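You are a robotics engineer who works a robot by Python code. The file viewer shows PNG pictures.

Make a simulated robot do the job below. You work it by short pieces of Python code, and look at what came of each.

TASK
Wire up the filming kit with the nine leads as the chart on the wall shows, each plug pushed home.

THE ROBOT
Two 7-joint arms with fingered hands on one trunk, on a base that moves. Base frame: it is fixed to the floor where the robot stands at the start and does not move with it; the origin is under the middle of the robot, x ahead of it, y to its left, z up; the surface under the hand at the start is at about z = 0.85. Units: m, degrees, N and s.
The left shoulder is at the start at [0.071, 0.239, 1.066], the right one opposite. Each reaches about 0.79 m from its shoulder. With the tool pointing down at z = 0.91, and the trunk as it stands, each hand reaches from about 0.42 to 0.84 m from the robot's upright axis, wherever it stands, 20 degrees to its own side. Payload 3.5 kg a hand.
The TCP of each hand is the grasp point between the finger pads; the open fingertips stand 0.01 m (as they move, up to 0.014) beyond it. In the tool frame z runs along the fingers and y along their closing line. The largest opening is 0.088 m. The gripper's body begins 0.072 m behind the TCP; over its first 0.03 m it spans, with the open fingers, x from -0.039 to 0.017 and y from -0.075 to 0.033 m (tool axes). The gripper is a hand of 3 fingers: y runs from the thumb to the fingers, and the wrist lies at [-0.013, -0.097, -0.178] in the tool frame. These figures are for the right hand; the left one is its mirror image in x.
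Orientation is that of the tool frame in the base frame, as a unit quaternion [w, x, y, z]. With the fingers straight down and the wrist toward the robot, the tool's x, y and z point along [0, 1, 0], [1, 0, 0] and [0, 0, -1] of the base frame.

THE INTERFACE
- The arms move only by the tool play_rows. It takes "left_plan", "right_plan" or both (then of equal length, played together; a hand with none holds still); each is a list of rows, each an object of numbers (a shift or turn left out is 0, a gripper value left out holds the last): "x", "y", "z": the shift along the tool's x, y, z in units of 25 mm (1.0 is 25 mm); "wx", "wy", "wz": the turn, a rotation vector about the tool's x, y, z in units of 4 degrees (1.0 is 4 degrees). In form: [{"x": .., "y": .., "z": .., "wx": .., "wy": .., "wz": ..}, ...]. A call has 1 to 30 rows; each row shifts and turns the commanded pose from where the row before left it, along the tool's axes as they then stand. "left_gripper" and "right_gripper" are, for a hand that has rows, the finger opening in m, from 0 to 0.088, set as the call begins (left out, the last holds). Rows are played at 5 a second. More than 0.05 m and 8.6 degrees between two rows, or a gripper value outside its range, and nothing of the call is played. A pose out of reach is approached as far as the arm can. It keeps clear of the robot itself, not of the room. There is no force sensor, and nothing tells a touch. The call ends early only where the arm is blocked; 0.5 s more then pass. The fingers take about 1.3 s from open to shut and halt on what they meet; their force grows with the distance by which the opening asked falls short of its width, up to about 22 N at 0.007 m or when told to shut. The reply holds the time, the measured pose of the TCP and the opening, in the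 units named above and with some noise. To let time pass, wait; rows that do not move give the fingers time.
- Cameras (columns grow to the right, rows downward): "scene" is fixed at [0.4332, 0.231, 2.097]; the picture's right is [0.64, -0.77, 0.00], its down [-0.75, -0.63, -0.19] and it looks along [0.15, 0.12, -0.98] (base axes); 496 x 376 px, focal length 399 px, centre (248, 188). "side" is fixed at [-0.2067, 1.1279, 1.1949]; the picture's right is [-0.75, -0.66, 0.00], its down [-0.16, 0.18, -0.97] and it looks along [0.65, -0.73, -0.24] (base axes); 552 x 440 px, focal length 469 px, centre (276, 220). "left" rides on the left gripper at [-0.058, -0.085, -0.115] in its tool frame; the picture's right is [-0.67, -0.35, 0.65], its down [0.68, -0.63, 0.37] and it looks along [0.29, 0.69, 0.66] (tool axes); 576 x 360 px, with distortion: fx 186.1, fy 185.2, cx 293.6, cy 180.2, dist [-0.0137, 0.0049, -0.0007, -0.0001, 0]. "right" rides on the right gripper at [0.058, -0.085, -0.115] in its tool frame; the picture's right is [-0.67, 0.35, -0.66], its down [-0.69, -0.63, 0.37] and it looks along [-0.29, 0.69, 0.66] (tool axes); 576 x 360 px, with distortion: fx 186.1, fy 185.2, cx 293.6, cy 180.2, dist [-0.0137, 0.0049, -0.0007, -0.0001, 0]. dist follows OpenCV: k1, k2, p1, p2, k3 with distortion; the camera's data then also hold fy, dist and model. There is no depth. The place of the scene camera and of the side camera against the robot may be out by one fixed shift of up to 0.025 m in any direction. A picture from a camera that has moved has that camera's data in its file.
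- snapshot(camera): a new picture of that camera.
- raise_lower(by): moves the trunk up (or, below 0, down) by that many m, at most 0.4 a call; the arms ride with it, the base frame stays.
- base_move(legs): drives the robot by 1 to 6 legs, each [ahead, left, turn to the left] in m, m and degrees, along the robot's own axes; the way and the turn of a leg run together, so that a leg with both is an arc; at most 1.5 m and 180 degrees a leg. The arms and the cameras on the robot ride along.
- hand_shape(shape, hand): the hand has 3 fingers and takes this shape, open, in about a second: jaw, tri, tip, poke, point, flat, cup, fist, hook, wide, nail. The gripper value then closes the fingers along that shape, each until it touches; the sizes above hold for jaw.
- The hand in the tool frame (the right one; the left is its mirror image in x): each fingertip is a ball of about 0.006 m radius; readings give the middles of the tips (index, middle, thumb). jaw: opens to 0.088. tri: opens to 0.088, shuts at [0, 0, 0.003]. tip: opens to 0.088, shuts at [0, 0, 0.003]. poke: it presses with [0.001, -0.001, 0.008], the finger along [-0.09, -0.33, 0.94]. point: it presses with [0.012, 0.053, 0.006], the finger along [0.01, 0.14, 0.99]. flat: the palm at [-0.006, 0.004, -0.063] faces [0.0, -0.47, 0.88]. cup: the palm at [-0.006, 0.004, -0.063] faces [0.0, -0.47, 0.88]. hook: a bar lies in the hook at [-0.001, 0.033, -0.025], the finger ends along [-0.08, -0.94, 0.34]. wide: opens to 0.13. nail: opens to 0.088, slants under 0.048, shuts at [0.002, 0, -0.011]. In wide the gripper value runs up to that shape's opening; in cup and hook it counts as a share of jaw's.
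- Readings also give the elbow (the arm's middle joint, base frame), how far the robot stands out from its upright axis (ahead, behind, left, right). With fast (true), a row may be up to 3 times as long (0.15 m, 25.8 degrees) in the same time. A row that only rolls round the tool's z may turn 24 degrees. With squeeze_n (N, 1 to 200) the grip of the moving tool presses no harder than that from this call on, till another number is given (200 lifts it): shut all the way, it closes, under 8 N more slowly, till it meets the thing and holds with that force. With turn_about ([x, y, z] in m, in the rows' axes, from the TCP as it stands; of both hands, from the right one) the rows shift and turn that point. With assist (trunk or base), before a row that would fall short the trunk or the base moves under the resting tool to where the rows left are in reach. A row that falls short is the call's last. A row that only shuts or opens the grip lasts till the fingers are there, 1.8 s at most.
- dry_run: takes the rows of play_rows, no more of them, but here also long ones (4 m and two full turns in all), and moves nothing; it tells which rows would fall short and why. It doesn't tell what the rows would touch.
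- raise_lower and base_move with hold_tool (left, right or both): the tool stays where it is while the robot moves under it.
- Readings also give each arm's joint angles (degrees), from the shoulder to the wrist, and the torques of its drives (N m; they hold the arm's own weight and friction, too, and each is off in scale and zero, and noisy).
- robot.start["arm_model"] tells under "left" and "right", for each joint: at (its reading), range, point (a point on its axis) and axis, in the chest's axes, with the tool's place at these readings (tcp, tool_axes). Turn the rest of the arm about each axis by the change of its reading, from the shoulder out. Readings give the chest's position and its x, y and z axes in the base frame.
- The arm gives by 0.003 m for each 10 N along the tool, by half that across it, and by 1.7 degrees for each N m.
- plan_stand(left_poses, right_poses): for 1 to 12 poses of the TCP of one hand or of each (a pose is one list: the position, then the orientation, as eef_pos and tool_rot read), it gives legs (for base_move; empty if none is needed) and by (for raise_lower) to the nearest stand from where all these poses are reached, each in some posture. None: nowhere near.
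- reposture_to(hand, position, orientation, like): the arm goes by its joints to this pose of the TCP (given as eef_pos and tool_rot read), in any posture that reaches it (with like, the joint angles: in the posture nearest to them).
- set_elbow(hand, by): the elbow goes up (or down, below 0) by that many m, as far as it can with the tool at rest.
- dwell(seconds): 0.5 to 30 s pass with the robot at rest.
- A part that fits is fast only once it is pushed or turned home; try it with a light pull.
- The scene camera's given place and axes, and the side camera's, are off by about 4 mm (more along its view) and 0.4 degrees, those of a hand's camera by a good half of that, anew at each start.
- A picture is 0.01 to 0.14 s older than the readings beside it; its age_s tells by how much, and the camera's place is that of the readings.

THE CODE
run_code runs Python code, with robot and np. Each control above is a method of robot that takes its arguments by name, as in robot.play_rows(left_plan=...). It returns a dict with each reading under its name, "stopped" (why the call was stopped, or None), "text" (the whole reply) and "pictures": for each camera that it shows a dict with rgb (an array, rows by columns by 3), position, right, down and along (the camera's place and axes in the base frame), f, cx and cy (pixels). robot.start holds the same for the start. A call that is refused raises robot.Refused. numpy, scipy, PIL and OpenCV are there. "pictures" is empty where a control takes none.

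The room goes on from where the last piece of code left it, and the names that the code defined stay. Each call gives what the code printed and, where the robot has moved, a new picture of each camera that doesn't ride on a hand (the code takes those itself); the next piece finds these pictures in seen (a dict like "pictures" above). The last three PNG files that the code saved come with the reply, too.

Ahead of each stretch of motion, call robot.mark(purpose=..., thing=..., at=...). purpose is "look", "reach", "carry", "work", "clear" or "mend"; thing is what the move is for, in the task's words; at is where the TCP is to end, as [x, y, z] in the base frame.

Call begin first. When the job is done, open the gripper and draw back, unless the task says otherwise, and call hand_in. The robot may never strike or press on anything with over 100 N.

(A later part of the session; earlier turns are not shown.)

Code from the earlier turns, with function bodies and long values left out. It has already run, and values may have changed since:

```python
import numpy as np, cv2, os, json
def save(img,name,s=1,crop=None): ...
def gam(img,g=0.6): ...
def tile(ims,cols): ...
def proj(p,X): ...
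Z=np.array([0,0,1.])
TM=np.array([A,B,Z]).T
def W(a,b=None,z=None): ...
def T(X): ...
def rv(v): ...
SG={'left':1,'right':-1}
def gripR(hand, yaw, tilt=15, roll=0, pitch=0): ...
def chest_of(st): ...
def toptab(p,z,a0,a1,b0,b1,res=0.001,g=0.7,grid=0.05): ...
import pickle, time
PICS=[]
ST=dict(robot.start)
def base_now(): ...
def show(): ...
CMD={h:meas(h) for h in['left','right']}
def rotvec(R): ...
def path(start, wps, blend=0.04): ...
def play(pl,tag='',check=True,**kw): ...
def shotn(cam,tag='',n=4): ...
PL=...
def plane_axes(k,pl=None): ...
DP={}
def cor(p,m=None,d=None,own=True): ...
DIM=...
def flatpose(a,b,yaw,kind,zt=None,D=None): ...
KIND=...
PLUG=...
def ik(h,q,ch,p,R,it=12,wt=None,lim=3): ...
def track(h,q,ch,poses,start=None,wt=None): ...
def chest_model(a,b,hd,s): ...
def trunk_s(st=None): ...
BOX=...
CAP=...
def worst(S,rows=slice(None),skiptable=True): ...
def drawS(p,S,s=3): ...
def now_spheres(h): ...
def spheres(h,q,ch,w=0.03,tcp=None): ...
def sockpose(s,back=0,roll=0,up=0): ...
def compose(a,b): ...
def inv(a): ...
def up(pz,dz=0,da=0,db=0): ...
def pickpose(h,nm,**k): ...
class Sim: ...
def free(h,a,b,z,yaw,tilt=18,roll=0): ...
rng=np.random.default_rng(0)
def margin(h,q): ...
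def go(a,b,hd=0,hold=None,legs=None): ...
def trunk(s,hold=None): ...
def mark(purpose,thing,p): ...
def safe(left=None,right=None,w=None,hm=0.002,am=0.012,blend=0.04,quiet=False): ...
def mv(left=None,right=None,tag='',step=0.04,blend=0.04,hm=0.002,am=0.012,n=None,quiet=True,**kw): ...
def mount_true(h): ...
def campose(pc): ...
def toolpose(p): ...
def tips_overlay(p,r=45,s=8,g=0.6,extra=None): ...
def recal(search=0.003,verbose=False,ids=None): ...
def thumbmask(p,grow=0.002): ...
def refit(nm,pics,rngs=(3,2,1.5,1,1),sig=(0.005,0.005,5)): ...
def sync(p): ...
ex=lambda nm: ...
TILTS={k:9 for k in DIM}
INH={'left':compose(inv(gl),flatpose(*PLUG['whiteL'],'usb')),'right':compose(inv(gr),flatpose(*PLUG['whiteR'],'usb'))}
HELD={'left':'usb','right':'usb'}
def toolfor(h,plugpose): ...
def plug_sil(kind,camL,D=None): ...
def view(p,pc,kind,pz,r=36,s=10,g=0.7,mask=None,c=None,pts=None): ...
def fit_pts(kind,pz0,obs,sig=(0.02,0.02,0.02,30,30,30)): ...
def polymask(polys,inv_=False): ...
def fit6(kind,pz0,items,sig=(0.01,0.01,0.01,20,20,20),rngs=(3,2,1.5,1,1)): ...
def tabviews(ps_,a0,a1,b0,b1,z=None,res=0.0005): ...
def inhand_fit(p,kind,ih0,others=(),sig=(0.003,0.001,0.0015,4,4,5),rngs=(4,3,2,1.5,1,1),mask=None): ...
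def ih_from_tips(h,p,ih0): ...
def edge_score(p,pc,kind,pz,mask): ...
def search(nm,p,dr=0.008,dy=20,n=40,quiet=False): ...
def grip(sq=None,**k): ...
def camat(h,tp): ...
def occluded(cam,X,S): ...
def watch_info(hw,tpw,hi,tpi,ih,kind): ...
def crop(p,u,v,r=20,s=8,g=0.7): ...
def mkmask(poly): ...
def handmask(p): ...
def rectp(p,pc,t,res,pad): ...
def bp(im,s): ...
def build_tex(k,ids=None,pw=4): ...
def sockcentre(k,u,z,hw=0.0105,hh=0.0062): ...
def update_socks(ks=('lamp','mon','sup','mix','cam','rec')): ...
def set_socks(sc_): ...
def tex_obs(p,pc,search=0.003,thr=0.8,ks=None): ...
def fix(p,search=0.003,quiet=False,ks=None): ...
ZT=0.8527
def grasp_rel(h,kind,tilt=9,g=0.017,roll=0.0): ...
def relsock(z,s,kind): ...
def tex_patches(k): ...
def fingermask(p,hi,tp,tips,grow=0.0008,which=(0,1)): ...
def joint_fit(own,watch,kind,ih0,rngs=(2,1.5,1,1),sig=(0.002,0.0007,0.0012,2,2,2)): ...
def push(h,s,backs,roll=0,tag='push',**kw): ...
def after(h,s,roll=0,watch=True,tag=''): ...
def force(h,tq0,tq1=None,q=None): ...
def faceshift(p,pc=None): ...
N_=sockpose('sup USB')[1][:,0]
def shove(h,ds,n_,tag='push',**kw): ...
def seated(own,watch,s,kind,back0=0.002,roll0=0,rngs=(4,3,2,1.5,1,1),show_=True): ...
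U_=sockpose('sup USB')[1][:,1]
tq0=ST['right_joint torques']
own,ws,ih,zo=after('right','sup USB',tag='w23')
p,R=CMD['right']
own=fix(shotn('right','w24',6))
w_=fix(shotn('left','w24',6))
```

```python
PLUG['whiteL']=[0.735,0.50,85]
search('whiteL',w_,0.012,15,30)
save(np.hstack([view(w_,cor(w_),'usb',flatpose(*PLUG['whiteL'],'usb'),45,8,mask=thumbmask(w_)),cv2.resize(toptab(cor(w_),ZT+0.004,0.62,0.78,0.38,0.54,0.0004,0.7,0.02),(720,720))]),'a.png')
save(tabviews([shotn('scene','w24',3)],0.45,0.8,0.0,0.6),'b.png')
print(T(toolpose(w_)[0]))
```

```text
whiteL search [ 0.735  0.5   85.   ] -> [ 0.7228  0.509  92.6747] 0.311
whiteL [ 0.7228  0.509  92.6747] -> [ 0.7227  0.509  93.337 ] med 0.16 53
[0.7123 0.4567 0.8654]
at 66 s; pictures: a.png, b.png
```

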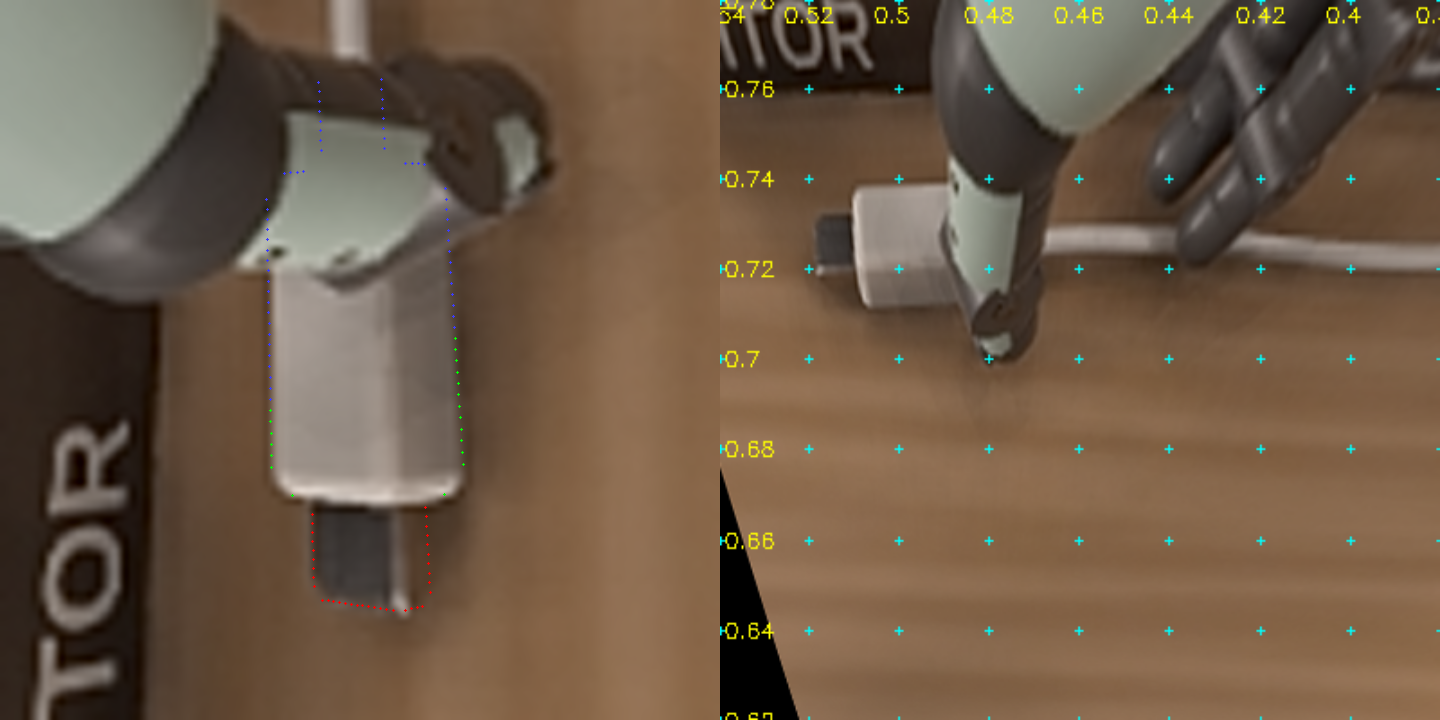

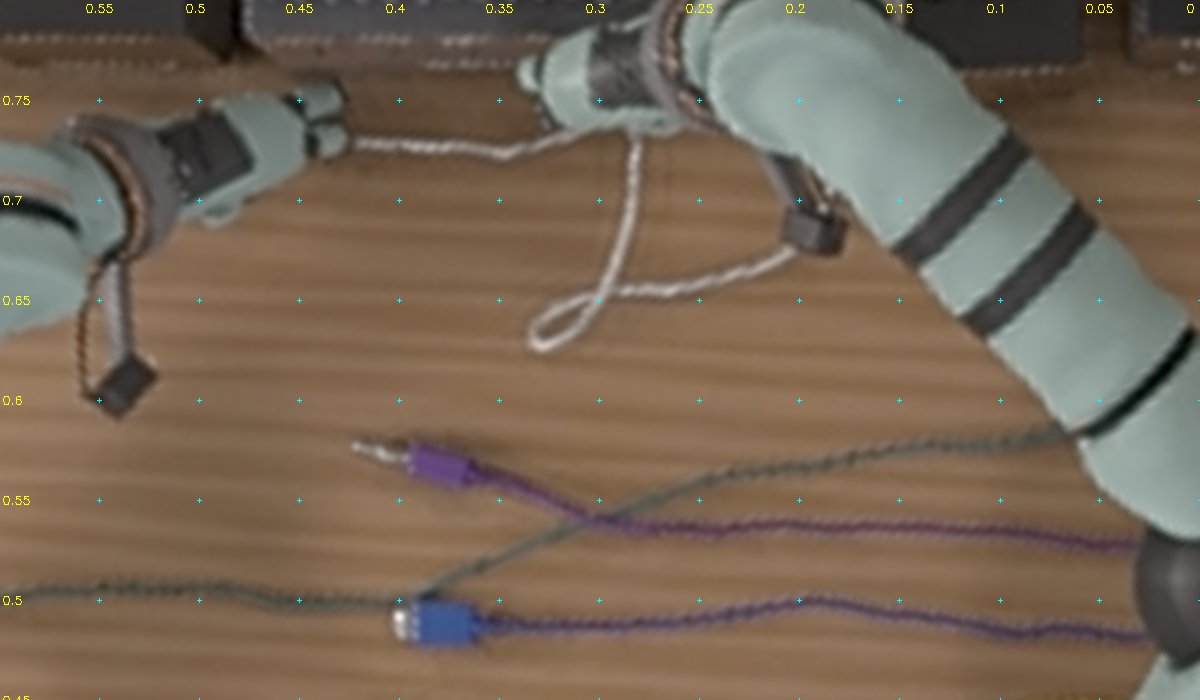

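```python
def amax(hd,margin=0.016):
    t=np.radians(abs(hd)); return 0.315-margin-max(0.236*np.cos(t)+0.09*np.sin(t),0.22*np.cos(t)+0.2*np.sin(t))
BOX.update({'lamp':([0.763,0.617,ZT],[0.884,0.696,0.925]),'mon':([0.763,0.483,ZT],[0.884,0.592,0.925]),'sup':([0.763,0.254,ZT],[0.884,0.458,0.929]),'mix':([0.742,0.064,ZT],[0.868,0.23,0.925]),'cam':([0.7628,-0.071,ZT],[0.883,0.038,0.925]),'rec':([0.756,-0.218,ZT],[0.877,-0.086,0.925]),'mic':([0.601,-0.288,ZT],[0.722,-0.208,0.925]),'table':([0.314,-0.357,0.82],[0.97,0.717,ZT])})
_BL=np.array([v[0] for v in BOX.values()]);_BH=np.array([v[1] for v in BOX.values()])
q0=np.array([111,60,-70,70,135,-75,-25.])
def inspose(h,kind,s,back=0,roll=0,upz=0,g=0.0195,tilt=None): return compose(sockpose(s,back,roll,upz),grasp_rel(h,kind,tilt or TILTS[kind],g))
for hd in(-15,-22,-30,-38):
  for b0 in(0.02,0.08,0.14,0.2):
    for s_ in(-0.08,-0.12):
        ch=chest_model(amax(hd),b0,hd,s_); out=[]
        for pose_ in(inspose('left','usb','rec POWER',-0.006),inspose('left','mini','rec OUT',-0.006),inspose('left','big','rec MIC',-0.006,-35),inspose('left','big','mic OUT',-0.006)):
            q,e=ik('left',q0,ch,*pose_,it=40); c=worst(spheres('left',q,ch,0.012),slice(14,None)); out.append('X' if e>1e-3 else '%d/%d/%d'%(q[3],margin('left',q).min(),c[0]*1000))
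        print(hd,round(amax(hd),3),b0,s_,out)
print(T(inspose('left','big','rec MIC',0,-35)[1].T))
```

```text
-15 0.035 0.02 -0.08 ['55/30/-5', '45/30/20', '60/28/-21', '75/44/34']
-15 0.035 0.02 -0.12 ['59/28/-5', '50/29/20', '67/31/-21', '77/36/34']
-15 0.035 0.08 -0.08 ['37/30/-5', 'X', '46/29/-21', '56/41/34']
-15 0.035 0.08 -0.12 ['43/28/-5', '24/22/20', '55/33/-21', '59/34/34']
-15 0.035 0.14 -0.08 ['X', 'X', 'X', 'X']
-15 0.035 0.14 -0.12 ['X', 'X', '34/31/-21', '23/21/34']
-15 0.035 0.2 -0.08 ['X', 'X', 'X', 'X']
-15 0.035 0.2 -0.12 ['X', 'X', 'X', 'X']
-22 0.02 0.02 -0.08 ['63/30/-5', '55/31/20', '67/27/-21', '83/47/34']
-22 0.02 0.02 -0.12 ['66/28/-5', '59/29/20', '73/29/-21', '85/38/31']
-22 0.02 0.08 -0.08 ['50/31/-5', '37/30/20', '56/30/-21', '67/45/34']
-22 0.02 0.08 -0.12 ['54/29/-5', '43/30/20', '64/32/-21', '69/37/31']
-22 0.02 0.14 -0.08 ['24/22/-5', 'X', '37/29/-21', '43/39/34']
-22 0.02 0.14 -0.12 ['34/29/-5', 'X', '49/33/-21', '47/35/31']
-22 0.02 0.2 -0.08 ['X', 'X', 'X', 'X']
-22 0.02 0.2 -0.12 ['X', 'X', 'X', 'X']
-30 0.008 0.02 -0.08 ['71/30/-5', '65/31/20', '75/23/-21', '92/49/34']
-30 0.008 0.02 -0.12 ['73/27/-5', '68/29/20', '80/24/-21', '94/40/26']
-30 0.008 0.08 -0.08 ['61/32/-5', '53/32/20', '66/28/-21', '79/47/34']
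-30 0.008 0.08 -0.12 ['64/30/-5', '57/31/20', '72/31/-21', '81/39/26']
-30 0.008 0.14 -0.08 ['46/32/-5', '30/28/20', '53/30/-21', '60/45/34']
-30 0.008 0.14 -0.12 ['51/31/-5', '38/30/20', '61/34/-21', '63/38/27']
-30 0.008 0.2 -0.08 ['X', 'X', '30/28/-21', '27/25/34']
-30 0.008 0.2 -0.12 ['24/22/-5', 'X', '44/33/-21', '35/33/27']
-38 0.003 0.02 -0.08 ['78/28/-5', '74/30/20', '81/14/-21', '101/42/34']
-38 0.003 0.02 -0.12 ['79/25/-5', '76/28/17', '86/15/-21', '102/41/21']
-38 0.003 0.08 -0.08 ['71/31/-5', '64/33/20', '75/24/-21', '89/50/34']
-38 0.003 0.08 -0.12 ['73/29/-5', '67/31/18', '80/26/-21', '91/41/22']
-38 0.003 0.14 -0.08 ['60/33/-5', '50/33/20', '65/29/-21', '74/48/34']
-38 0.003 0.14 -0.12 ['63/31/-5', '55/32/19', '71/32/-21', '76/40/22']
-38 0.003 0.2 -0.08 ['43/33/-5', '19/17/20', '51/31/-21', '53/45/34']
-38 0.003 0.2 -0.12 ['48/32/-5', '32/30/20', '59/35/-21', '57/39/23']
[[ 0.9883  0.0823  0.1281]
 [-0.0062 -0.8191  0.5736]
 [ 0.1522 -0.5677 -0.8091]]
at 66 s; pictures: none, as the robot has not moved
```

```python
def clear_mat(S):
    X=T(S[:,:3]); d=np.maximum(_BL[None]-X[:,None],X[:,None]-_BH[None]); D=[np.linalg.norm(np.maximum(d,0),axis=2)+np.minimum(d.max(2),0)]
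    for a,b,r in CAP.values():
        a=np.array(a);b=np.array(b); t=np.clip((X-a)@(b-a)/((b-a)@(b-a)),0,1); D.append((np.linalg.norm(X-a-t[:,None]*(b-a),axis=1)-r)[:,None])
    rr=np.hypot(X[:,1]+0.0165,X[:,2]-0.984)-0.029; da=np.maximum(0.7585-X[:,0],X[:,0]-0.82); D.append((np.hypot(np.maximum(rr,0),np.maximum(da,0))+np.minimum(np.maximum(rr,da),0))[:,None])
    return np.hstack(D)-S[:,3:4]
CAP['micstem']=([0.661,-0.248,0.92],[0.661,-0.248,1.0],0.006); CAP['michead']=([0.661,-0.248,1.015],[0.661,-0.248,1.097],0.023)
RS=(0.008,0.10,-30); chR=chest_model(*RS,trunk_s()); LS=[]
for pose_ in(inspose('left','usb','rec POWER',0,g=0.016,tilt=15),inspose('left','mini','rec OUT',0,g=0.016,tilt=12),inspose('left','big','rec MIC',0,-35,g=0.016,tilt=22),inspose('left','big','rec MIC',0.035,-35,g=0.019,tilt=22),inspose('left','usb','rec POWER',0.10,0,0.05,tilt=15)):
    q,e=ik('left',q0,chR,*pose_,it=40); S=spheres('left',q,chR,0.012); LS.append(S); print(np.round(q),worst(S,slice(0,14)),worst(S,slice(14,None)))
LS=np.vstack(LS); ch0=chest_of(ST); qn=np.array(ST['right_joint angles']); res=[]; t0=time.time()
start=up(CMD['right'],0.04,-0.03); qs,_=ik('right',qn,ch0,*start)
for i in range(260):
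    rel=rng.uniform([0.3,-0.1,0.98],[0.62,0.3,1.3]); yaw=rng.uniform(-90,10); tilt=rng.uniform(9,50)
    tg=free('right',base_now()[0]+rel[0],base_now()[1]+rel[1],rel[2],yaw,tilt); f,Ln=path(start,[tg]); Q,E=track('right',qs,ch0,[f(u*Ln) for u in np.linspace(0,1,9)[1:]])
    if E.max()>1e-3: continue
    q=Q[-1]; S=spheres('right',q,chR,0.03); aa=(np.linalg.norm(S[:,None,:3]-LS[None,:,:3],axis=2)-S[:,None,3]-LS[None,:,3]).min(); c=worst(S)
    res.append((min(aa-0.02,c[0]),np.round(rel,2),round(yaw),round(tilt),np.round(q),round(margin('right',q).min()),round(aa,3),c,round(Ln,2)))
res.sort(key=lambda r:-r[0]); print(time.time()-t0)
for r_ in res[:14]: print(r_)
```

```text
[112.  59. -75.  66. 123. -67. -16.] (np.float64(0.0008654678039669962), 'mid', 'rec') (np.float64(0.008117196093038244), 'flange', 'lens')
[114.  50. -75.  53. 127. -71. -18.] (np.float64(0.0004391867697746202), 'mid2', 'rec') (np.float64(0.027467251421484866), 'flange2', 'lens')
[ 97.  59. -66.  77. 106. -20. -26.] (np.float64(0.001712805944601087), 'mid', 'rec') (np.float64(0.022857670415816773), 'flange2', 'lens')
[100.  64. -73.  88.  78. -15.   5.] (np.float64(0.0003696381436591248), 'idx2', 'mic') (np.float64(0.04254749437265261), 'hcam', 'table')
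[121.  68. -78.  92. 118. -68.   7.] (np.float64(0.07168933024614088), 'idx2', 'mic') (np.float64(0.07990663553472188), 'shoulder', 'table')
7.075021028518677
(np.float64(0.13414809221610977), array([0.34, 0.23, 1.25]), -4, 35, array([ 165.,    1.,  -25.,   45.,  111., -125.,   33.]), 5, np.float64(0.154), (np.float64(0.13615216783979295), 'shoulder', 'rwall'), np.float64(0.51))
(np.float64(0.10691888770113797), array([0.33, 0.17, 1.24]), 10, 23, array([ 162.,   25.,  -50.,   66.,  145., -104.,   24.]), 8, np.float64(0.18), (np.float64(0.10691888770113797), 'elbow', 'rwall'), np.float64(0.48))
(np.float64(0.10649700436767996), array([0.49, 0.05, 1.23]), -75, 25, array([ 166.,   19.,  -71.,   43.,  145., -151.,   91.]), 4, np.float64(0.126), (np.float64(0.13622406760464514), 'shoulder', 'rwall'), np.float64(0.44))
(np.float64(0.10562302397640644), array([0.46, 0.07, 1.28]), -36, 15, array([ 166.,   27.,  -62.,   43.,  146., -126.,   51.]), 4, np.float64(0.16), (np.float64(0.10562302397640644), 'elbow', 'rwall'), np.float64(0.41))
(np.float64(0.10489271616582259), array([0.36, 0.14, 1.14]), -44, 45, array([ 165.,   15.,  -62.,   82.,  141., -146.,   96.]), 5, np.float64(0.125), (np.float64(0.13606990320593304), 'shoulder', 'rwall'), np.float64(0.39))
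(np.float64(0.1017123214825551), array([ 0.6 , -0.05,  1.23]), -88, 18, array([ 164.,   23., -101.,   24.,  146., -127.,   65.]), 6, np.float64(0.196), (np.float64(0.1017123214825551), 'mid2', 'rwall'), np.float64(0.51))
(np.float64(0.09807108908101178), array([0.52, 0.07, 1.25]), -68, 20, array([ 166.,   11.,  -59.,   20.,  125., -140.,   67.]), 4, np.float64(0.118), (np.float64(0.1363123061331454), 'shoulder', 'rwall'), np.float64(0.4))
(np.float64(0.08565873029332756), array([0.35, 0.06, 1.06]), -71, 28, array([ 164.,   28.,  -72.,  104.,  157., -139.,  133.]), 6, np.float64(0.106), (np.float64(0.09574284796575985), 'elbow', 'rwall'), np.float64(0.43))
(np.float64(0.08410912409254548), array([0.52, 0.  , 1.29]), -46, 32, array([ 166.,   32.,  -70.,   47.,  135., -127.,   43.]), 4, np.float64(0.189), (np.float64(0.08410912409254548), 'elbow', 'rwall'), np.float64(0.38))
(np.float64(0.08138372613291722), array([0.41, 0.12, 1.24]), 6, 11, array([ 159.,   29.,  -58.,   52.,  161., -112.,   18.]), 3, np.float64(0.152), (np.float64(0.08138372613291722), 'elbow', 'rwall'), np.float64(0.42))
(np.float64(0.08052020536726096), array([ 0.58, -0.01,  1.21]), -87, 10, array([ 163.,   31.,  -91.,   43.,  144., -124.,   81.]), 7, np.float64(0.163), (np.float64(0.08052020536726096), 'elbow', 'rwall'), np.float64(0.5))
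(np.float64(0.07989146316482754), array([0.47, 0.02, 1.14]), -84, 27, array([ 167.,   33.,  -87.,   77.,  153., -139.,  110.]), 3, np.float64(0.115), (np.float64(0.07989146316482754), 'elbow', 'rwall'), np.float64(0.5))
(np.float64(0.07866956039007475), array([0.42, 0.1 , 1.16]), -32, 42, array([ 167.,   33.,  -74.,   90.,  127., -108.,   60.]), 3, np.float64(0.109), (np.float64(0.07866956039007475), 'elbow', 'rwall'), np.float64(0.35))
(np.float64(0.07703351721553824), array([0.32, 0.16, 1.11]), -62, 14, array([ 163.,   17.,  -61.,   81.,  148., -135.,  122.]), 7, np.float64(0.097), (np.float64(0.13583814958545332), 'shoulder', 'rwall'), np.float64(0.41))
at 66 s; pictures: none, as the robot has not moved
```

```python
PLUG['whiteL'][2]=92
sync(own); sync(w_)
def grasp_rel(h,kind,tilt=9,g=0.0195,roll=0.0):
    Rr=TM.T@gripR(h,0,tilt)@rv([-roll,0,0]); ht=0.005+0.005*np.sin(np.radians(9))*0.5+(0.0015 if kind=='big' else 0)+max(0,tilt-9)*0.00005
    return np.array([-g,0,ht-DIM[kind]['H']/2])-Rr@np.array([0,-0.0015,0.003]),Rr
gl=up(pickpose('left','whiteL',tilt=14),0,-0.0035)
def relpose(h,x,y,z,yaw,tilt,base=None):
    a,b,hd=base or base_now(); v=rv([0,0,hd])@[x,y,0]; return free(h,a+v[0],b+v[1],z,yaw+hd,tilt)
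park=relpose('right',0.42,0.0,1.14,-65,20)
wl=[up(CMD['left'],0.022,-0.003),up(gl,0.03,-0.006),up(gl,0.012)]; wr=[up(CMD['right'],0.03,-0.006),up(CMD['right'],0.09,-0.05),park]
s=Sim(); s.w['left']=0.027; s.move(wl,wr,'over',blend=0.015); s.move([gl]); s.w['left']=0.014
carry=relpose('left',0.57,0.22,1.0,30,14); s.move([up(gl,0.04,-0.01),carry]); s.go(*RS)
s.move([inspose('left','usb','rec POWER',0.05,0,0.02,tilt=14),inspose('left','usb','rec POWER',0.0,g=0.016,tilt=14)])
```

```text
over | arms apart 99
   l lim 43(j4) q4 93 sv 0.089 hand 2 mid3/mon arm 76 flange/sup q [122  64 -90  98  96 -93  90] el [0.44 0.68 1.08]
   r lim 4(j1) q4 62 sv 0.071 hand 11 mid2/sup arm 68 flange/mixbtn q [ 166   48  -78   98  148 -123   97] el [0.36 0.02 1.24]
move | arms apart 163
   l lim 46(j4) q4 98 sv 0.110 hand 2 mid3/mon arm 70 flange/sup q [121  64 -90  98  94 -92  90] el [0.45 0.68 1.07]
move | arms apart 137
   l lim 31(j5) q4 99 sv 0.103 hand 10 mid3/mon arm 84 flange/sup q [121  89 -68 106 133 -81   8] el [0.35 0.77 1.09]
base[  0.008   0.1   -30.     -0.079] | arms apart 202
   l lim 31(j5) q4 106 sv 0.103 hand 112 mid/mix arm 73 shoulder/table q [121  89 -68 106 133 -81   8] el [0.5  0.37 1.09]
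   r lim 4(j1) q4 98 sv 0.116 hand 240 mid/rwall arm 6 elbow/rwall q [ 166   48  -78   98  148 -123   97] el [ 0.13 -0.29  1.24]
move | arms apart 198
   l lim 33(j5) q4 67 sv 0.074 hand 1 mid2/rec arm 6 flange/lens q [110  59 -70  67 122 -71 -14] el [0.55 0.23 1.03]
at 66 s; pictures: none, as the robot has not moved
```

```python
RS=(0.008,0.11,-30)
for rel in[(0.47,0.05,1.15,-60,25),(0.45,0.07,1.13,-50,30),(0.50,0.03,1.17,-65,25),(0.42,0.08,1.13,-45,25),(0.5,0.06,1.13,-45,30)]:
    park=relpose('right',*rel); wr=[up(CMD['right'],0.03,-0.006),up(CMD['right'],0.09,-0.05),park]
    s=Sim(); s.quiet=True; s.w['left']=0.027; s.move(wl,wr,'over',blend=0.015); s.move([gl]); s.w['left']=0.014
    s.move([up(gl,0.04,-0.01),carry]); s.go(*RS); s.move([inspose('left','usb','rec POWER',0.05,0,0.02,tilt=14),inspose('left','usb','rec POWER',0.0,g=0.016,tilt=14)])
    print(rel,np.round(s.q['right']),[round(x[2],3) for x in s.log],s.log[3][1]['right']['ca'],round(s.log[0][1]['right']['e'],4))
```

```text
(0.47, 0.05, 1.15, -60, 25) [ 166.   37.  -82.   83.  140. -117.   81.] [np.float64(0.07), np.float64(0.112), np.float64(0.079), np.float64(0.142), np.float64(0.129)] (np.float64(0.06123788214700698), 'elbow', 'rwall') 0.0
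(0.45, 0.07, 1.13, -50, 30) [ 166.   37.  -82.   90.  135. -110.   75.] [np.float64(0.057), np.float64(0.101), np.float64(0.065), np.float64(0.123), np.float64(0.117)] (np.float64(0.06516302877931862), 'elbow', 'rwall') 0.0
(0.5, 0.03, 1.17, -65, 25) [ 166.   37.  -85.   75.  140. -120.   79.] [np.float64(0.086), np.float64(0.126), np.float64(0.095), np.float64(0.164), np.float64(0.144)] (np.float64(0.06286847151559127), 'elbow', 'rwall') 0.0
(0.42, 0.08, 1.13, -45, 25) [ 165.   38.  -77.   93.  137. -107.   75.] [np.float64(0.063), np.float64(0.119), np.float64(0.08), np.float64(0.12), np.float64(0.118)] (np.float64(0.05626003396752696), 'elbow', 'rwall') 0.0
(0.5, 0.06, 1.13, -45, 30) [166.  40. -89.  87. 130. -97.  58.] [np.float64(0.048), np.float64(0.078), np.float64(0.047), np.float64(0.119), np.float64(0.105)] (np.float64(0.04960865527440983), 'elbow', 'rwall') 0.0
at 66 s; pictures: none, as the robot has not moved
```

```python
park=relpose('right',0.5,0.03,1.17,-65,25); wr=[up(CMD['right'],0.03,-0.006),up(CMD['right'],0.09,-0.05),park]
mark('reach','left plug of the white lead',gl[0])
mv(wl,wr,'over',blend=0.015,left_gripper=0.027,hm=0.0); show()
l=fix(shotn('left','w25')); r=fix(shotn('right','w25'))
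search('whiteL',l,0.004,8,10)
save(np.hstack([view(l,cor(l),'usb',flatpose(*PLUG['whiteL'],'usb'),45,8,mask=thumbmask(l)),view(r,cor(r),'usb',sockpose('sup USB'),24,15)]),'a.png')
save(np.vstack([gam(l),gam(r)]),'b.png',2)
```

```text
over left at [0.7173 0.4869 0.8755] err mm [-4.1 -1.9  2.2] deg [ 0.06 -1.4   0.27] w 0.026
  over right at [0.5556 0.328  1.1712] err mm [-0.1  1.8  1.2] deg [-0.1  -0.05 -0.04] w 0.0271
t 70.5 base [0.056 0.295 0.1  ] trunk [-0.071, 0.383] chest [0.1436 0.2943 0.9752] bow 22.0 out [0.709, 0.265, 0.459, 0.29]
left [0.7173 0.4869 0.8755] w 0.026 elbow [0.4443 0.6824 1.0749] q [123.4, 64.3, -90.7, 99.3, 94.5, -92.4, 91.4]
right [0.5556 0.328  1.1712] w 0.0271 elbow [0.3775 0.0827 1.2386] q [165.1, 36.2, -84.1, 73.6, 139.8, -120.7, 78.4]
 fix 59 left w25 n 23 {'sup': 14, 'lamp': 9} med 0.13 max 0.57 [-0.8 -0.   0.2] [ 0.01 -0.   -0.08]
 fix 60 right w25 n 34 {'mix': 15, 'sup': 19} med 0.15 max 0.52 [-1.5  0.4  0.7] [ 0.06  0.05 -0.04]
whiteL search [ 0.7227  0.509  92.    ] -> [ 0.7225  0.5095 92.3973] 0.378
whiteL [ 0.7225  0.5095 92.3973] -> [ 0.7224  0.5095 92.4508] med 0.14 65
at 70 s; pictures: scene, side, a.png, b.png
```

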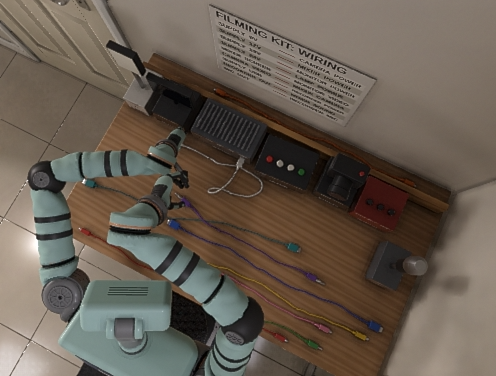

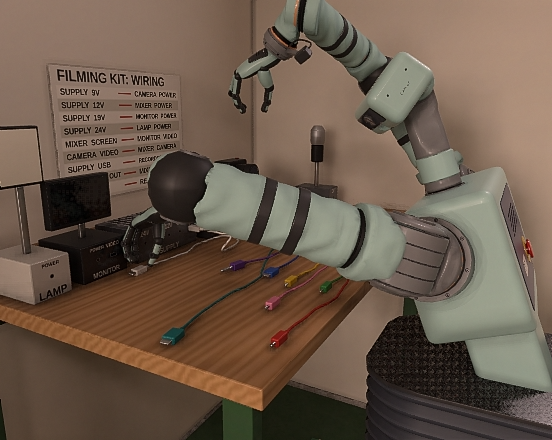

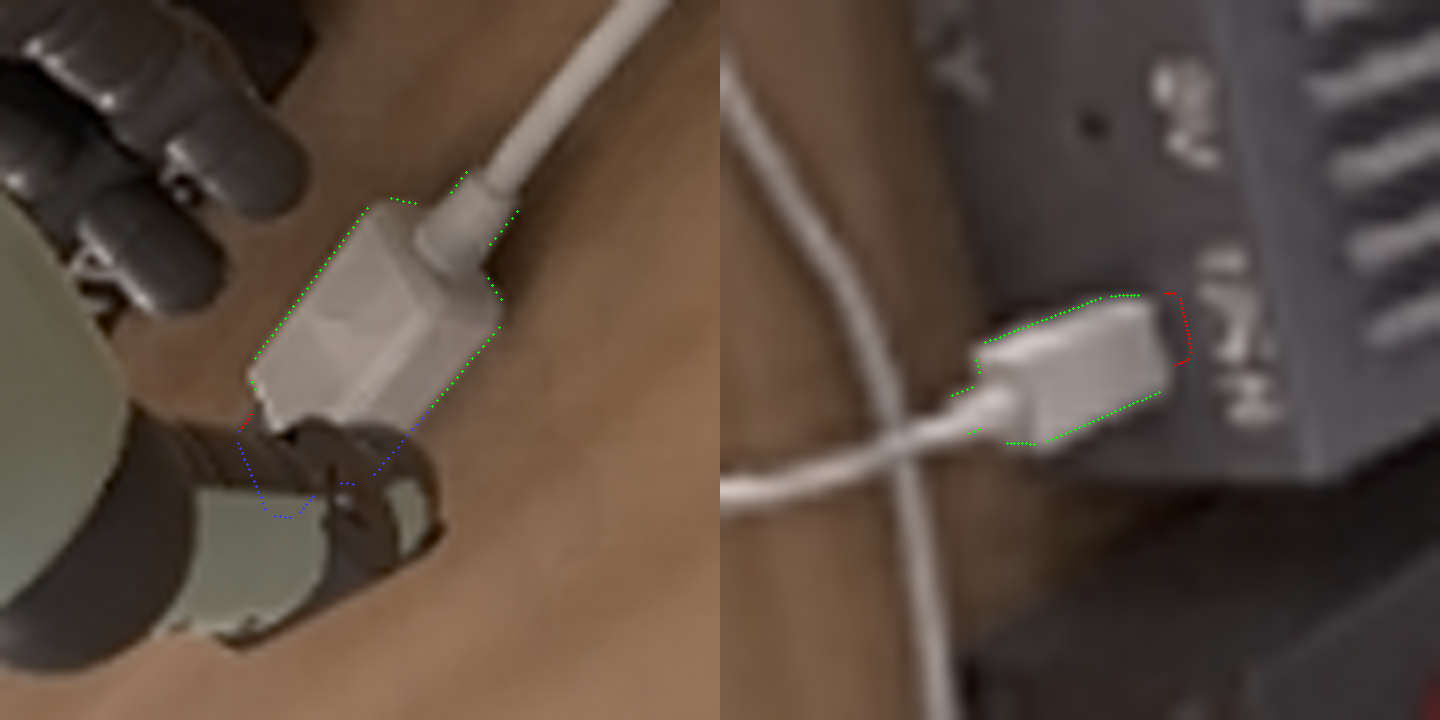

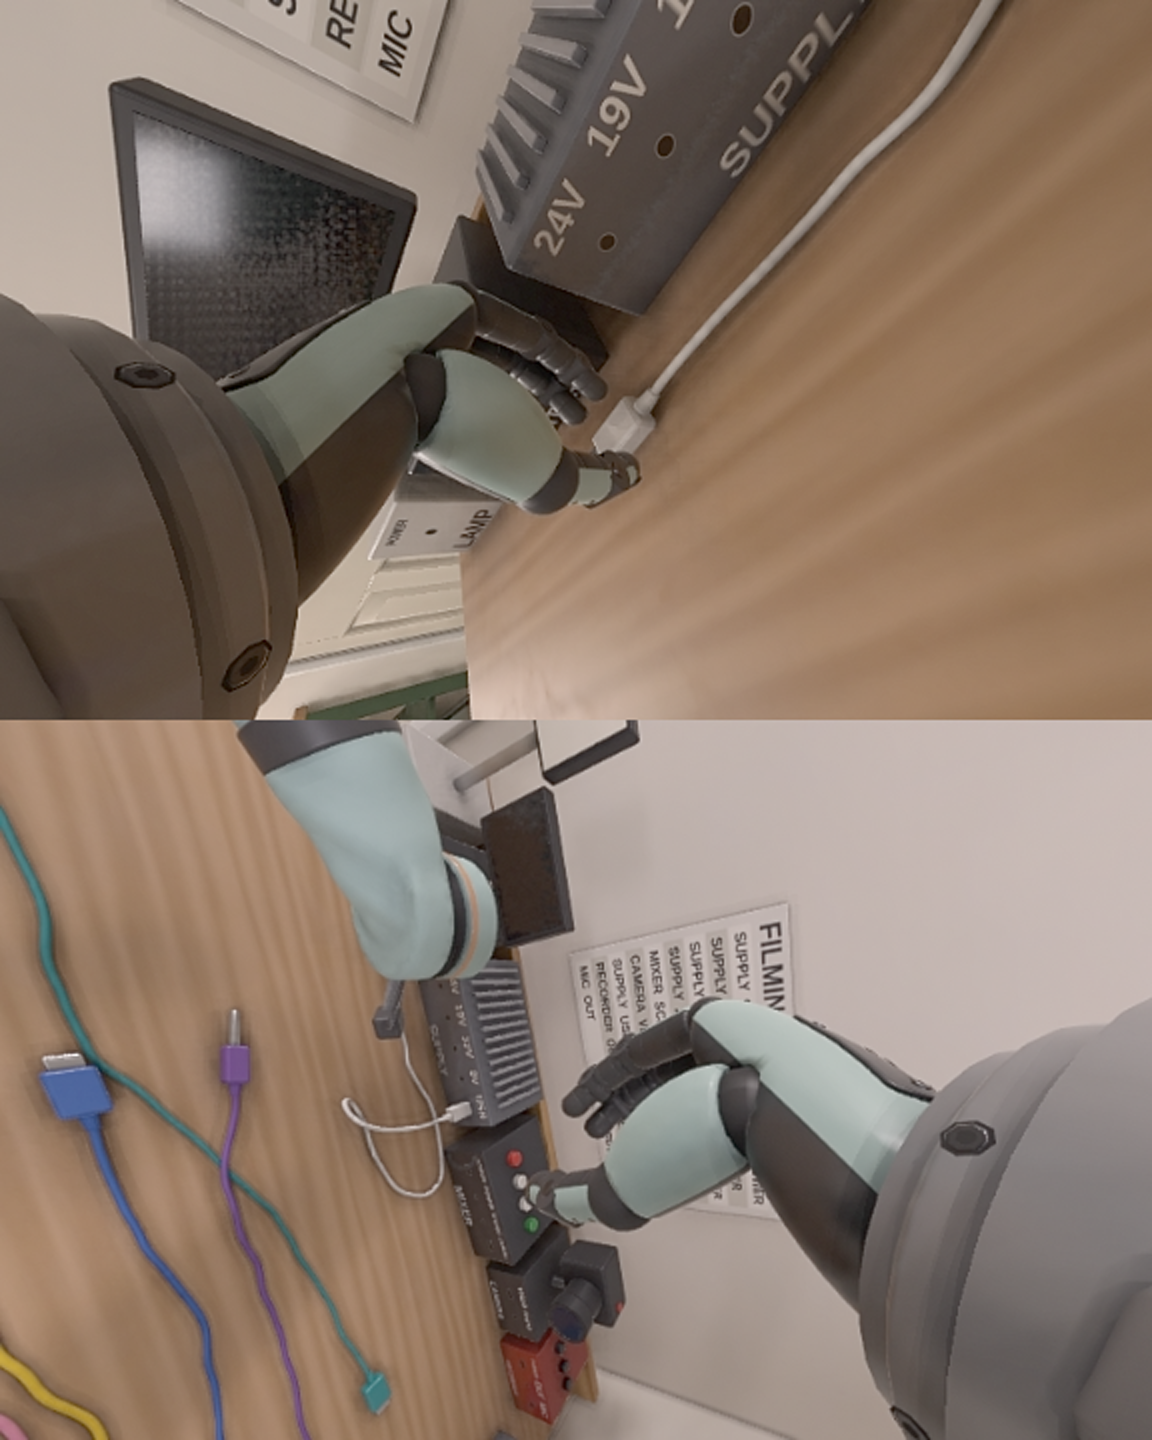

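```python
MOVED={}   # device -> first picture id that shows its present place
def refit_dev(k,pics,quiet=False):
    O0=list(PL[k]); sg=np.r_[0.003,0.001,0.5,np.tile([0.0007]*3+[0.06]*3,len(pics))]; x=np.zeros(len(sg))
    for i,p in enumerate(pics): x[3+6*i:9+6*i]=DP.get(p['id'],np.zeros(6))
    for rnd in range(2):
        PL[k]=[O0[0]+x[0],O0[1]+x[2],O0[2]+x[1]]; OB=[]
        for i,p in enumerate(pics):
            ob=tex_obs(p,cor(p,d=x[3+6*i:9+6*i]),0.004 if rnd==0 else 0.002); O,U,N=plane_axes(k)
            OB.append((np.array([o[1] for o in ob]),np.array([o[2] for o in ob]),np.array([o[0]==k for o in ob]),np.array([[(o[1]-O)@U,o[1][2]] for o in ob])))
        def f(x):
            O,U,N=plane_axes(k,[O0[0]+x[0],O0[1]+x[2],O0[2]+x[1]]); r=[]
            for i,(p,(X,uv,me,uz)) in enumerate(zip(pics,OB)):
                if len(X)==0: continue
                X=X.copy(); X[me]=O+uz[me,:1]*U+uz[me,1:]*Z; r.append((proj(cor(p,d=x[3+6*i:9+6*i]),X)-uv).ravel()/0.12)
            return np.concatenate(r)
        for it in range(4):
            r=f(x); J=np.array([(f(x+np.eye(len(x))[a]*sg[a]*1e-2)-r)/(sg[a]*1e-2) for a in range(len(x))]).T; e=np.repeat(np.linalg.norm(r.reshape(-1,2),axis=1),2); w=1/(1+(e/(10 if it==0 else 2.5))**2)
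            Hs=J.T@(J*w[:,None])+np.diag(1/sg**2); x=x-np.linalg.solve(Hs,J.T@(w*r)+x/sg**2)
    PL[k]=[O0[0]+x[0],O0[1]+x[2],O0[2]+x[1]]; sd=np.sqrt(np.diag(np.linalg.inv(Hs)))
    for i,p in enumerate(pics): DP[p['id']]=x[3+6*i:9+6*i].copy()
    print(' device',k,'shift a,b mm',np.round(x[:2]*1000,2),'yaw',round(x[2],2),'sd',np.round(sd[:2]*1000,2),round(sd[2],2),'med',round(np.median(np.linalg.norm(f(x).reshape(-1,2),axis=1))*0.12,3),'n',[int(o[2].sum()) for o in OB])
PLOLD={k:list(v) for k,v in PL.items()}
refit_dev('sup',[PICS[56],PICS[57],l,r]); MOVED['sup']=54
refit('whiteL',[l],(1.5,1,1)); sync(l)
gl=up(pickpose('left','whiteL',tilt=14),0,-0.003)
mv([gl],None,'down',step=0.008,hm=-0.002)
grip(sq=14,left=0.0)
l=fix(shotn('left','w26')); INH['left']=inv(grasp_rel('left','usb',14))
ih,zo,zw,ms=joint_fit(l,[],'usb',ih_from_tips('left',l,INH['left']),(4,3,2,1.5,1,1)); print(T(zo[0]),T(toolpose(l)[0]-gl[0]))
save(view(l,cor(l),'usb',zo,45,8,mask=ms[0]),'a.png')
```

```text
device sup shift a,b mm [ 0.34 -0.65] yaw 0.21 sd [0.09 0.09] 0.07 med 0.093 n [1, 12, 14, 19]
whiteL [ 0.7224  0.5095 92.4508] -> [ 0.7225  0.5088 92.5211] med 0.13 65
  down left at [0.7177 0.4865 0.8682] err mm [-4.1 -2.2  6.9] deg [-0.24 -1.94 -0.24] w 0.026
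left w 0.0124 [[-0.005, 0.0092, 0.0035], [0.0083, 0.0085, 0.0017], [-0.0002, -0.019, 0.0025]]
 fix 61 left w26 n 20 {'sup': 13, 'lamp': 7} med 0.09 max 0.27 [-0.2 -0.7  0.2] [-0.03 -0.05  0.05]
 joint left in hand [ 0.0191 -0.0054  0.0097] rot [0.1 0.6 3. ] cams differ [0. 0. 0.] med 0.15 49 sd [0.43 0.52 0.65] [1.7 1.4 1.1] tips [[-25.6, -13.2, -0.1], [-13.2, -13.2, 5.0], [-19.8, 14.7, 2.1]]
[0.7165 0.5086 0.8583] [ 0.0008 -0.0007  0.0018]
at 73 s; pictures: scene, side, a.png
```

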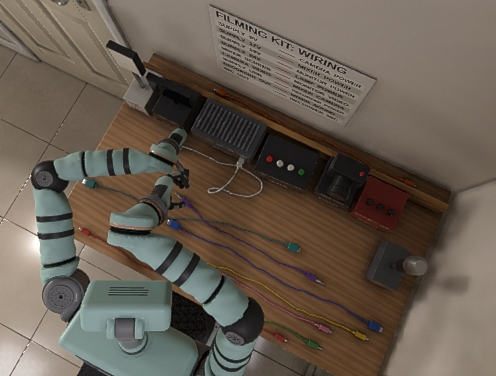

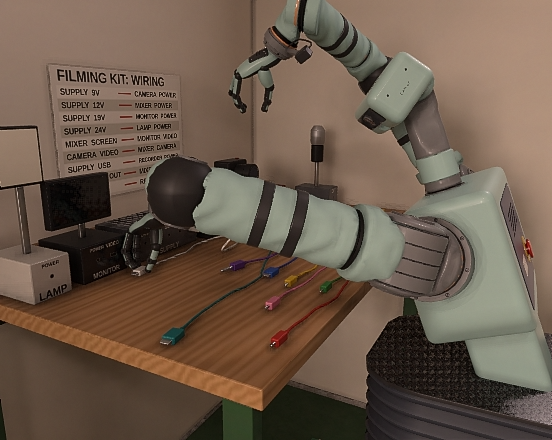

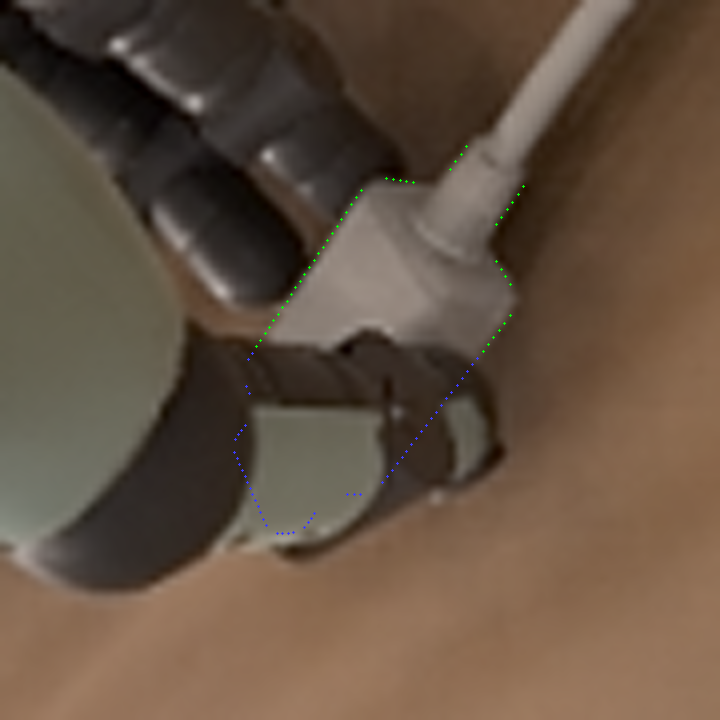

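```python
def hand_spheres(h,w=0.03):
    g=w/2+0.006; m=-SG[h]
    S=[(0.005,g,0.003,0.0055),(-0.009,g,0.003,0.0055),(0,-g,0.003,0.0062),
       (0.006,0.8*g+0.012,-0.009,0.0075),(-0.0105,0.8*g+0.012,-0.009,0.0075),(0.008,0.5*g+0.0275,-0.024,0.009),(-0.012,0.5*g+0.0275,-0.024,0.009),
       (0.008,0.024,-0.058,0.011),(-0.013,0.024,-0.058,0.011),(0,-g-0.008,-0.012,0.008),(0,-0.5*g-0.026,-0.034,0.010),(0.003,-0.036,-0.056,0.014),
       (-0.004,0.002,-0.075,0.020),(-0.006,-0.018,-0.088,0.022),(-0.013,-0.052,-0.118,0.036),(-0.013,-0.070,-0.142,0.038),
       (0.062,-0.093,-0.123,0.021),(0.035,-0.08,-0.125,0.014)]
    S=np.array(S); S[:,0]*=m; return S
print(T(toolpose(l)[0]-CMD['left'][0]),ST['left_joint torques'])
mark('mend','left plug of the white lead',up(gl,0,-0.025)[0])
p,R=CMD['left']
play({'left':[(p+W(-0.008,0,0.003),R),(p+W(-0.017,0,0.003),R),(p+W(-0.022,0,0.001),R)]},'draw clear')
grip(left=0.032)
l=fix(shotn('left','w27')); r=fix(shotn('right','w27'))
PLUG['whiteL']=[0.695,0.5086,90]; search('whiteL',l,0.005,10,15)
print(T(toolpose(l)[0]-CMD['left'][0]),T(rotvec(toolpose(l)[1]@CMD['left'][1].T)))
sc1=shotn('scene','w27',4)
save(np.hstack([view(l,cor(l),'usb',flatpose(*PLUG['whiteL'],'usb'),45,8,mask=thumbmask(l))]),'a.png')
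save(np.vstack([toptab(cor(p_),0.925,0.72,0.92,0.2,0.75,0.0005,0.5,0.02) for p_ in(PICS[0],sc1)]),'b.png')
```

```text
[ 0.0008 -0.0007  0.0018] [9.85, 3.3, 3.09, -4.71, -1.07, -0.12, 0.01]
  draw clear left at [0.7052 0.4892 0.8609] err mm [ 5.4  0.5 -1.4] deg [-0.1   1.16 -0.19] w 0.0107
left w 0.0322 [[-0.0035, 0.025, 0.0025], [0.0096, 0.022, 0.0029], [-0.0005, -0.0231, 0.0033]]
 fix 62 left w27 n 15 {'sup': 11, 'lamp': 4} med 0.10 max 0.31 [-0.3  0.6  0.4] [ 0.06 -0.01  0.08]
 fix 63 right w27 n 42 {'mix': 15, 'sup': 22, 'lamp': 5} med 0.11 max 0.45 [0.1 1.  0.5] [ 0.06 -0.01 -0.06]
whiteL search [ 0.695   0.5086 90.    ] -> [ 0.6974  0.5101 99.1778] 0.376
whiteL [ 0.6974  0.5101 99.1778] -> [ 0.6974  0.5101 99.1936] med 0.11 54
[ 0.003   0.0003 -0.0005] [-0.2583  1.2872 -0.3041]
at 75 s; pictures: scene, side, a.png, b.png
```

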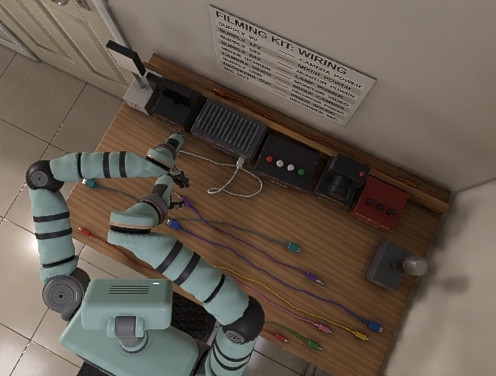

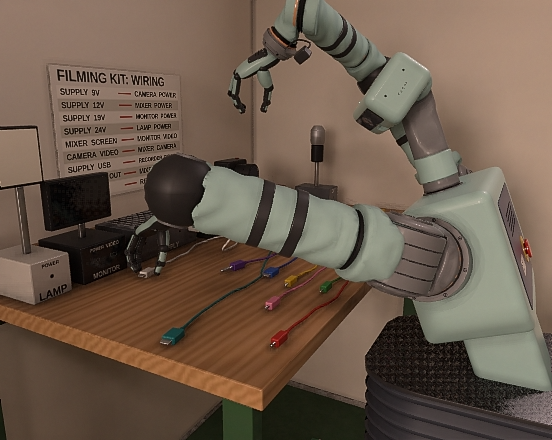

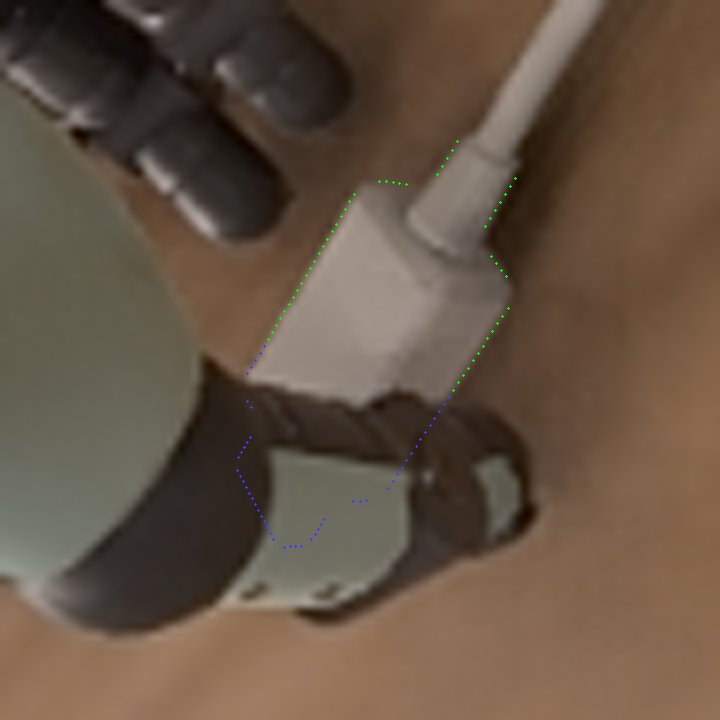

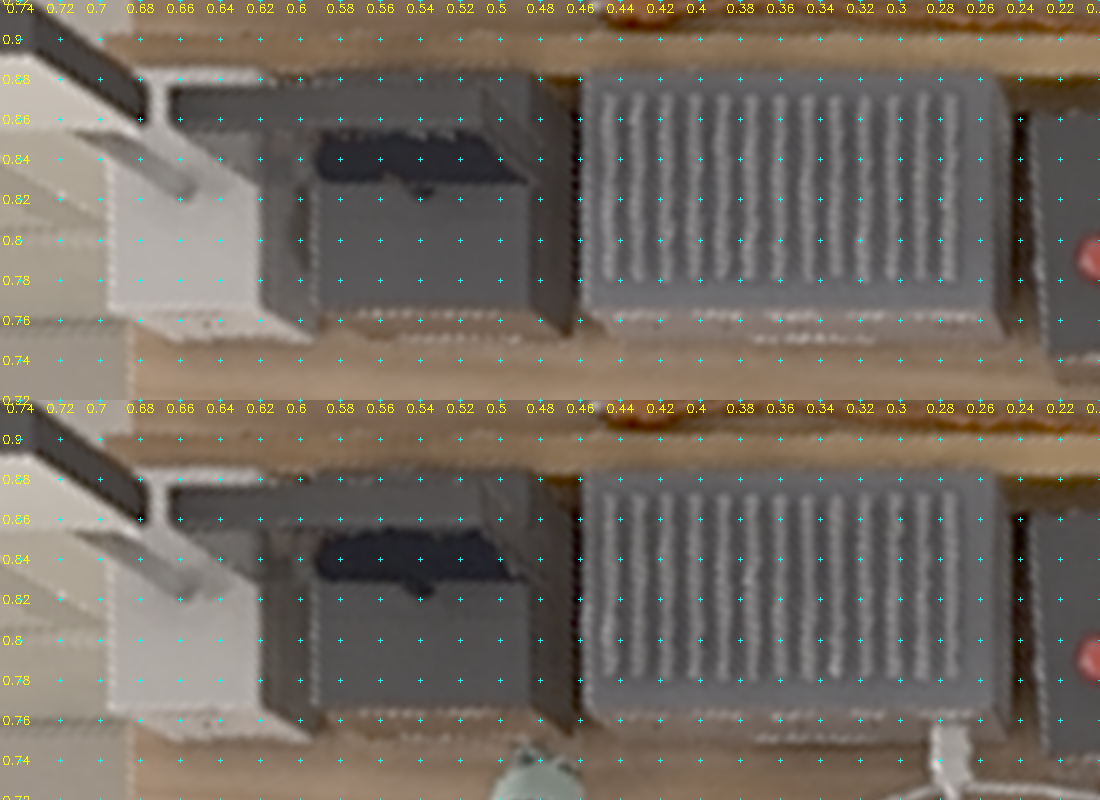

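```python
sync(l); gl=pickpose('left','whiteL',tilt=14)
mv([up(gl,0.003)],None,'adjust',n=2,hm=-0.002)
l=fix(shotn('left','w28')); refit('whiteL',[l],(2,1.5,1,1)); print(T(toolpose(l)[0]-CMD['left'][0]),ST['left_joint torques'],ST['left_fingertips']); sync(l)
gl=pickpose('left','whiteL',tilt=14)
mv([gl],None,'down',n=1,hm=-0.002)
def close_check(hs,names,tilts,sq=14,tag=''):
    grip(sq=sq,**{h:0.0 for h in hs}); ims=[]; out={}
    for h,nm,t in zip(hs,names,tilts):
        kind=KIND[nm[:-1]]; HELD[h]=kind; p=fix(shotn(h,tag),quiet=True); i0=inv(grasp_rel(h,kind,t))
        ih,zo,zw,ms=joint_fit(p,[],kind,ih_from_tips(h,p,i0),(4,3,2,1.5,1,1)); INH[h]=ih; out[h]=p
        print('  plug z over table %.1f, tool-cmd'%((zo[0][2]-ZT)*1000),np.round(T(toolpose(p)[0]-CMD[h][0])*1000,1)); ims.append(view(p,cor(p),kind,zo,40,9,mask=ms[0]))
    save(tile(ims,2),'a.png'); return out
close_check(['left'],['whiteL'],[14],tag='w29');
```

```text
adjust left at [0.7026 0.4913 0.8623] err mm [ 0.6  0.9 -2. ] deg [0.01 0.05 0.12] w 0.0313
 fix 65 left w28 n 9 {'sup': 9} med 0.12 max 0.26 [-0.6 -1.   0.2] [-0.04 -0.01 -0.02]
whiteL [ 0.6974  0.5101 99.1936] -> [ 0.6971  0.5099 99.2928] med 0.12 51
[ 0.0011  0.0003 -0.0019] [13.67, 2.24, 5.7, -1.9, -0.26, -0.16, 0.02] [[-0.0052, 0.0243, 0.004], [0.0096, 0.022, 0.0029], [-0.0001, -0.0216, 0.0031]]
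  down left at [0.7016 0.4908 0.861 ] err mm [-0.3  0.7 -0.3] deg [ 0.27  0.29 -0.02] w 0.0308
left w 0.0111 [[-0.0058, 0.012, 0.0038], [0.0087, 0.0123, 0.0035], [0.0007, -0.0128, 0.0026]]
 joint left in hand [ 0.0186 -0.0005  0.0091] rot [0.3 0.8 2. ] cams differ [0. 0. 0.] med 0.13 52 sd [0.41 0.52 0.63] [1.6 1.3 1.1] tips [[-25.3, -11.6, -1.1], [-11.4, -12.4, 2.9], [-18.5, 13.0, 1.6]]
  plug z over table 4.9, tool-cmd [0.5 0.2 0.6]
at 78 s; pictures: scene, side, a.png
```

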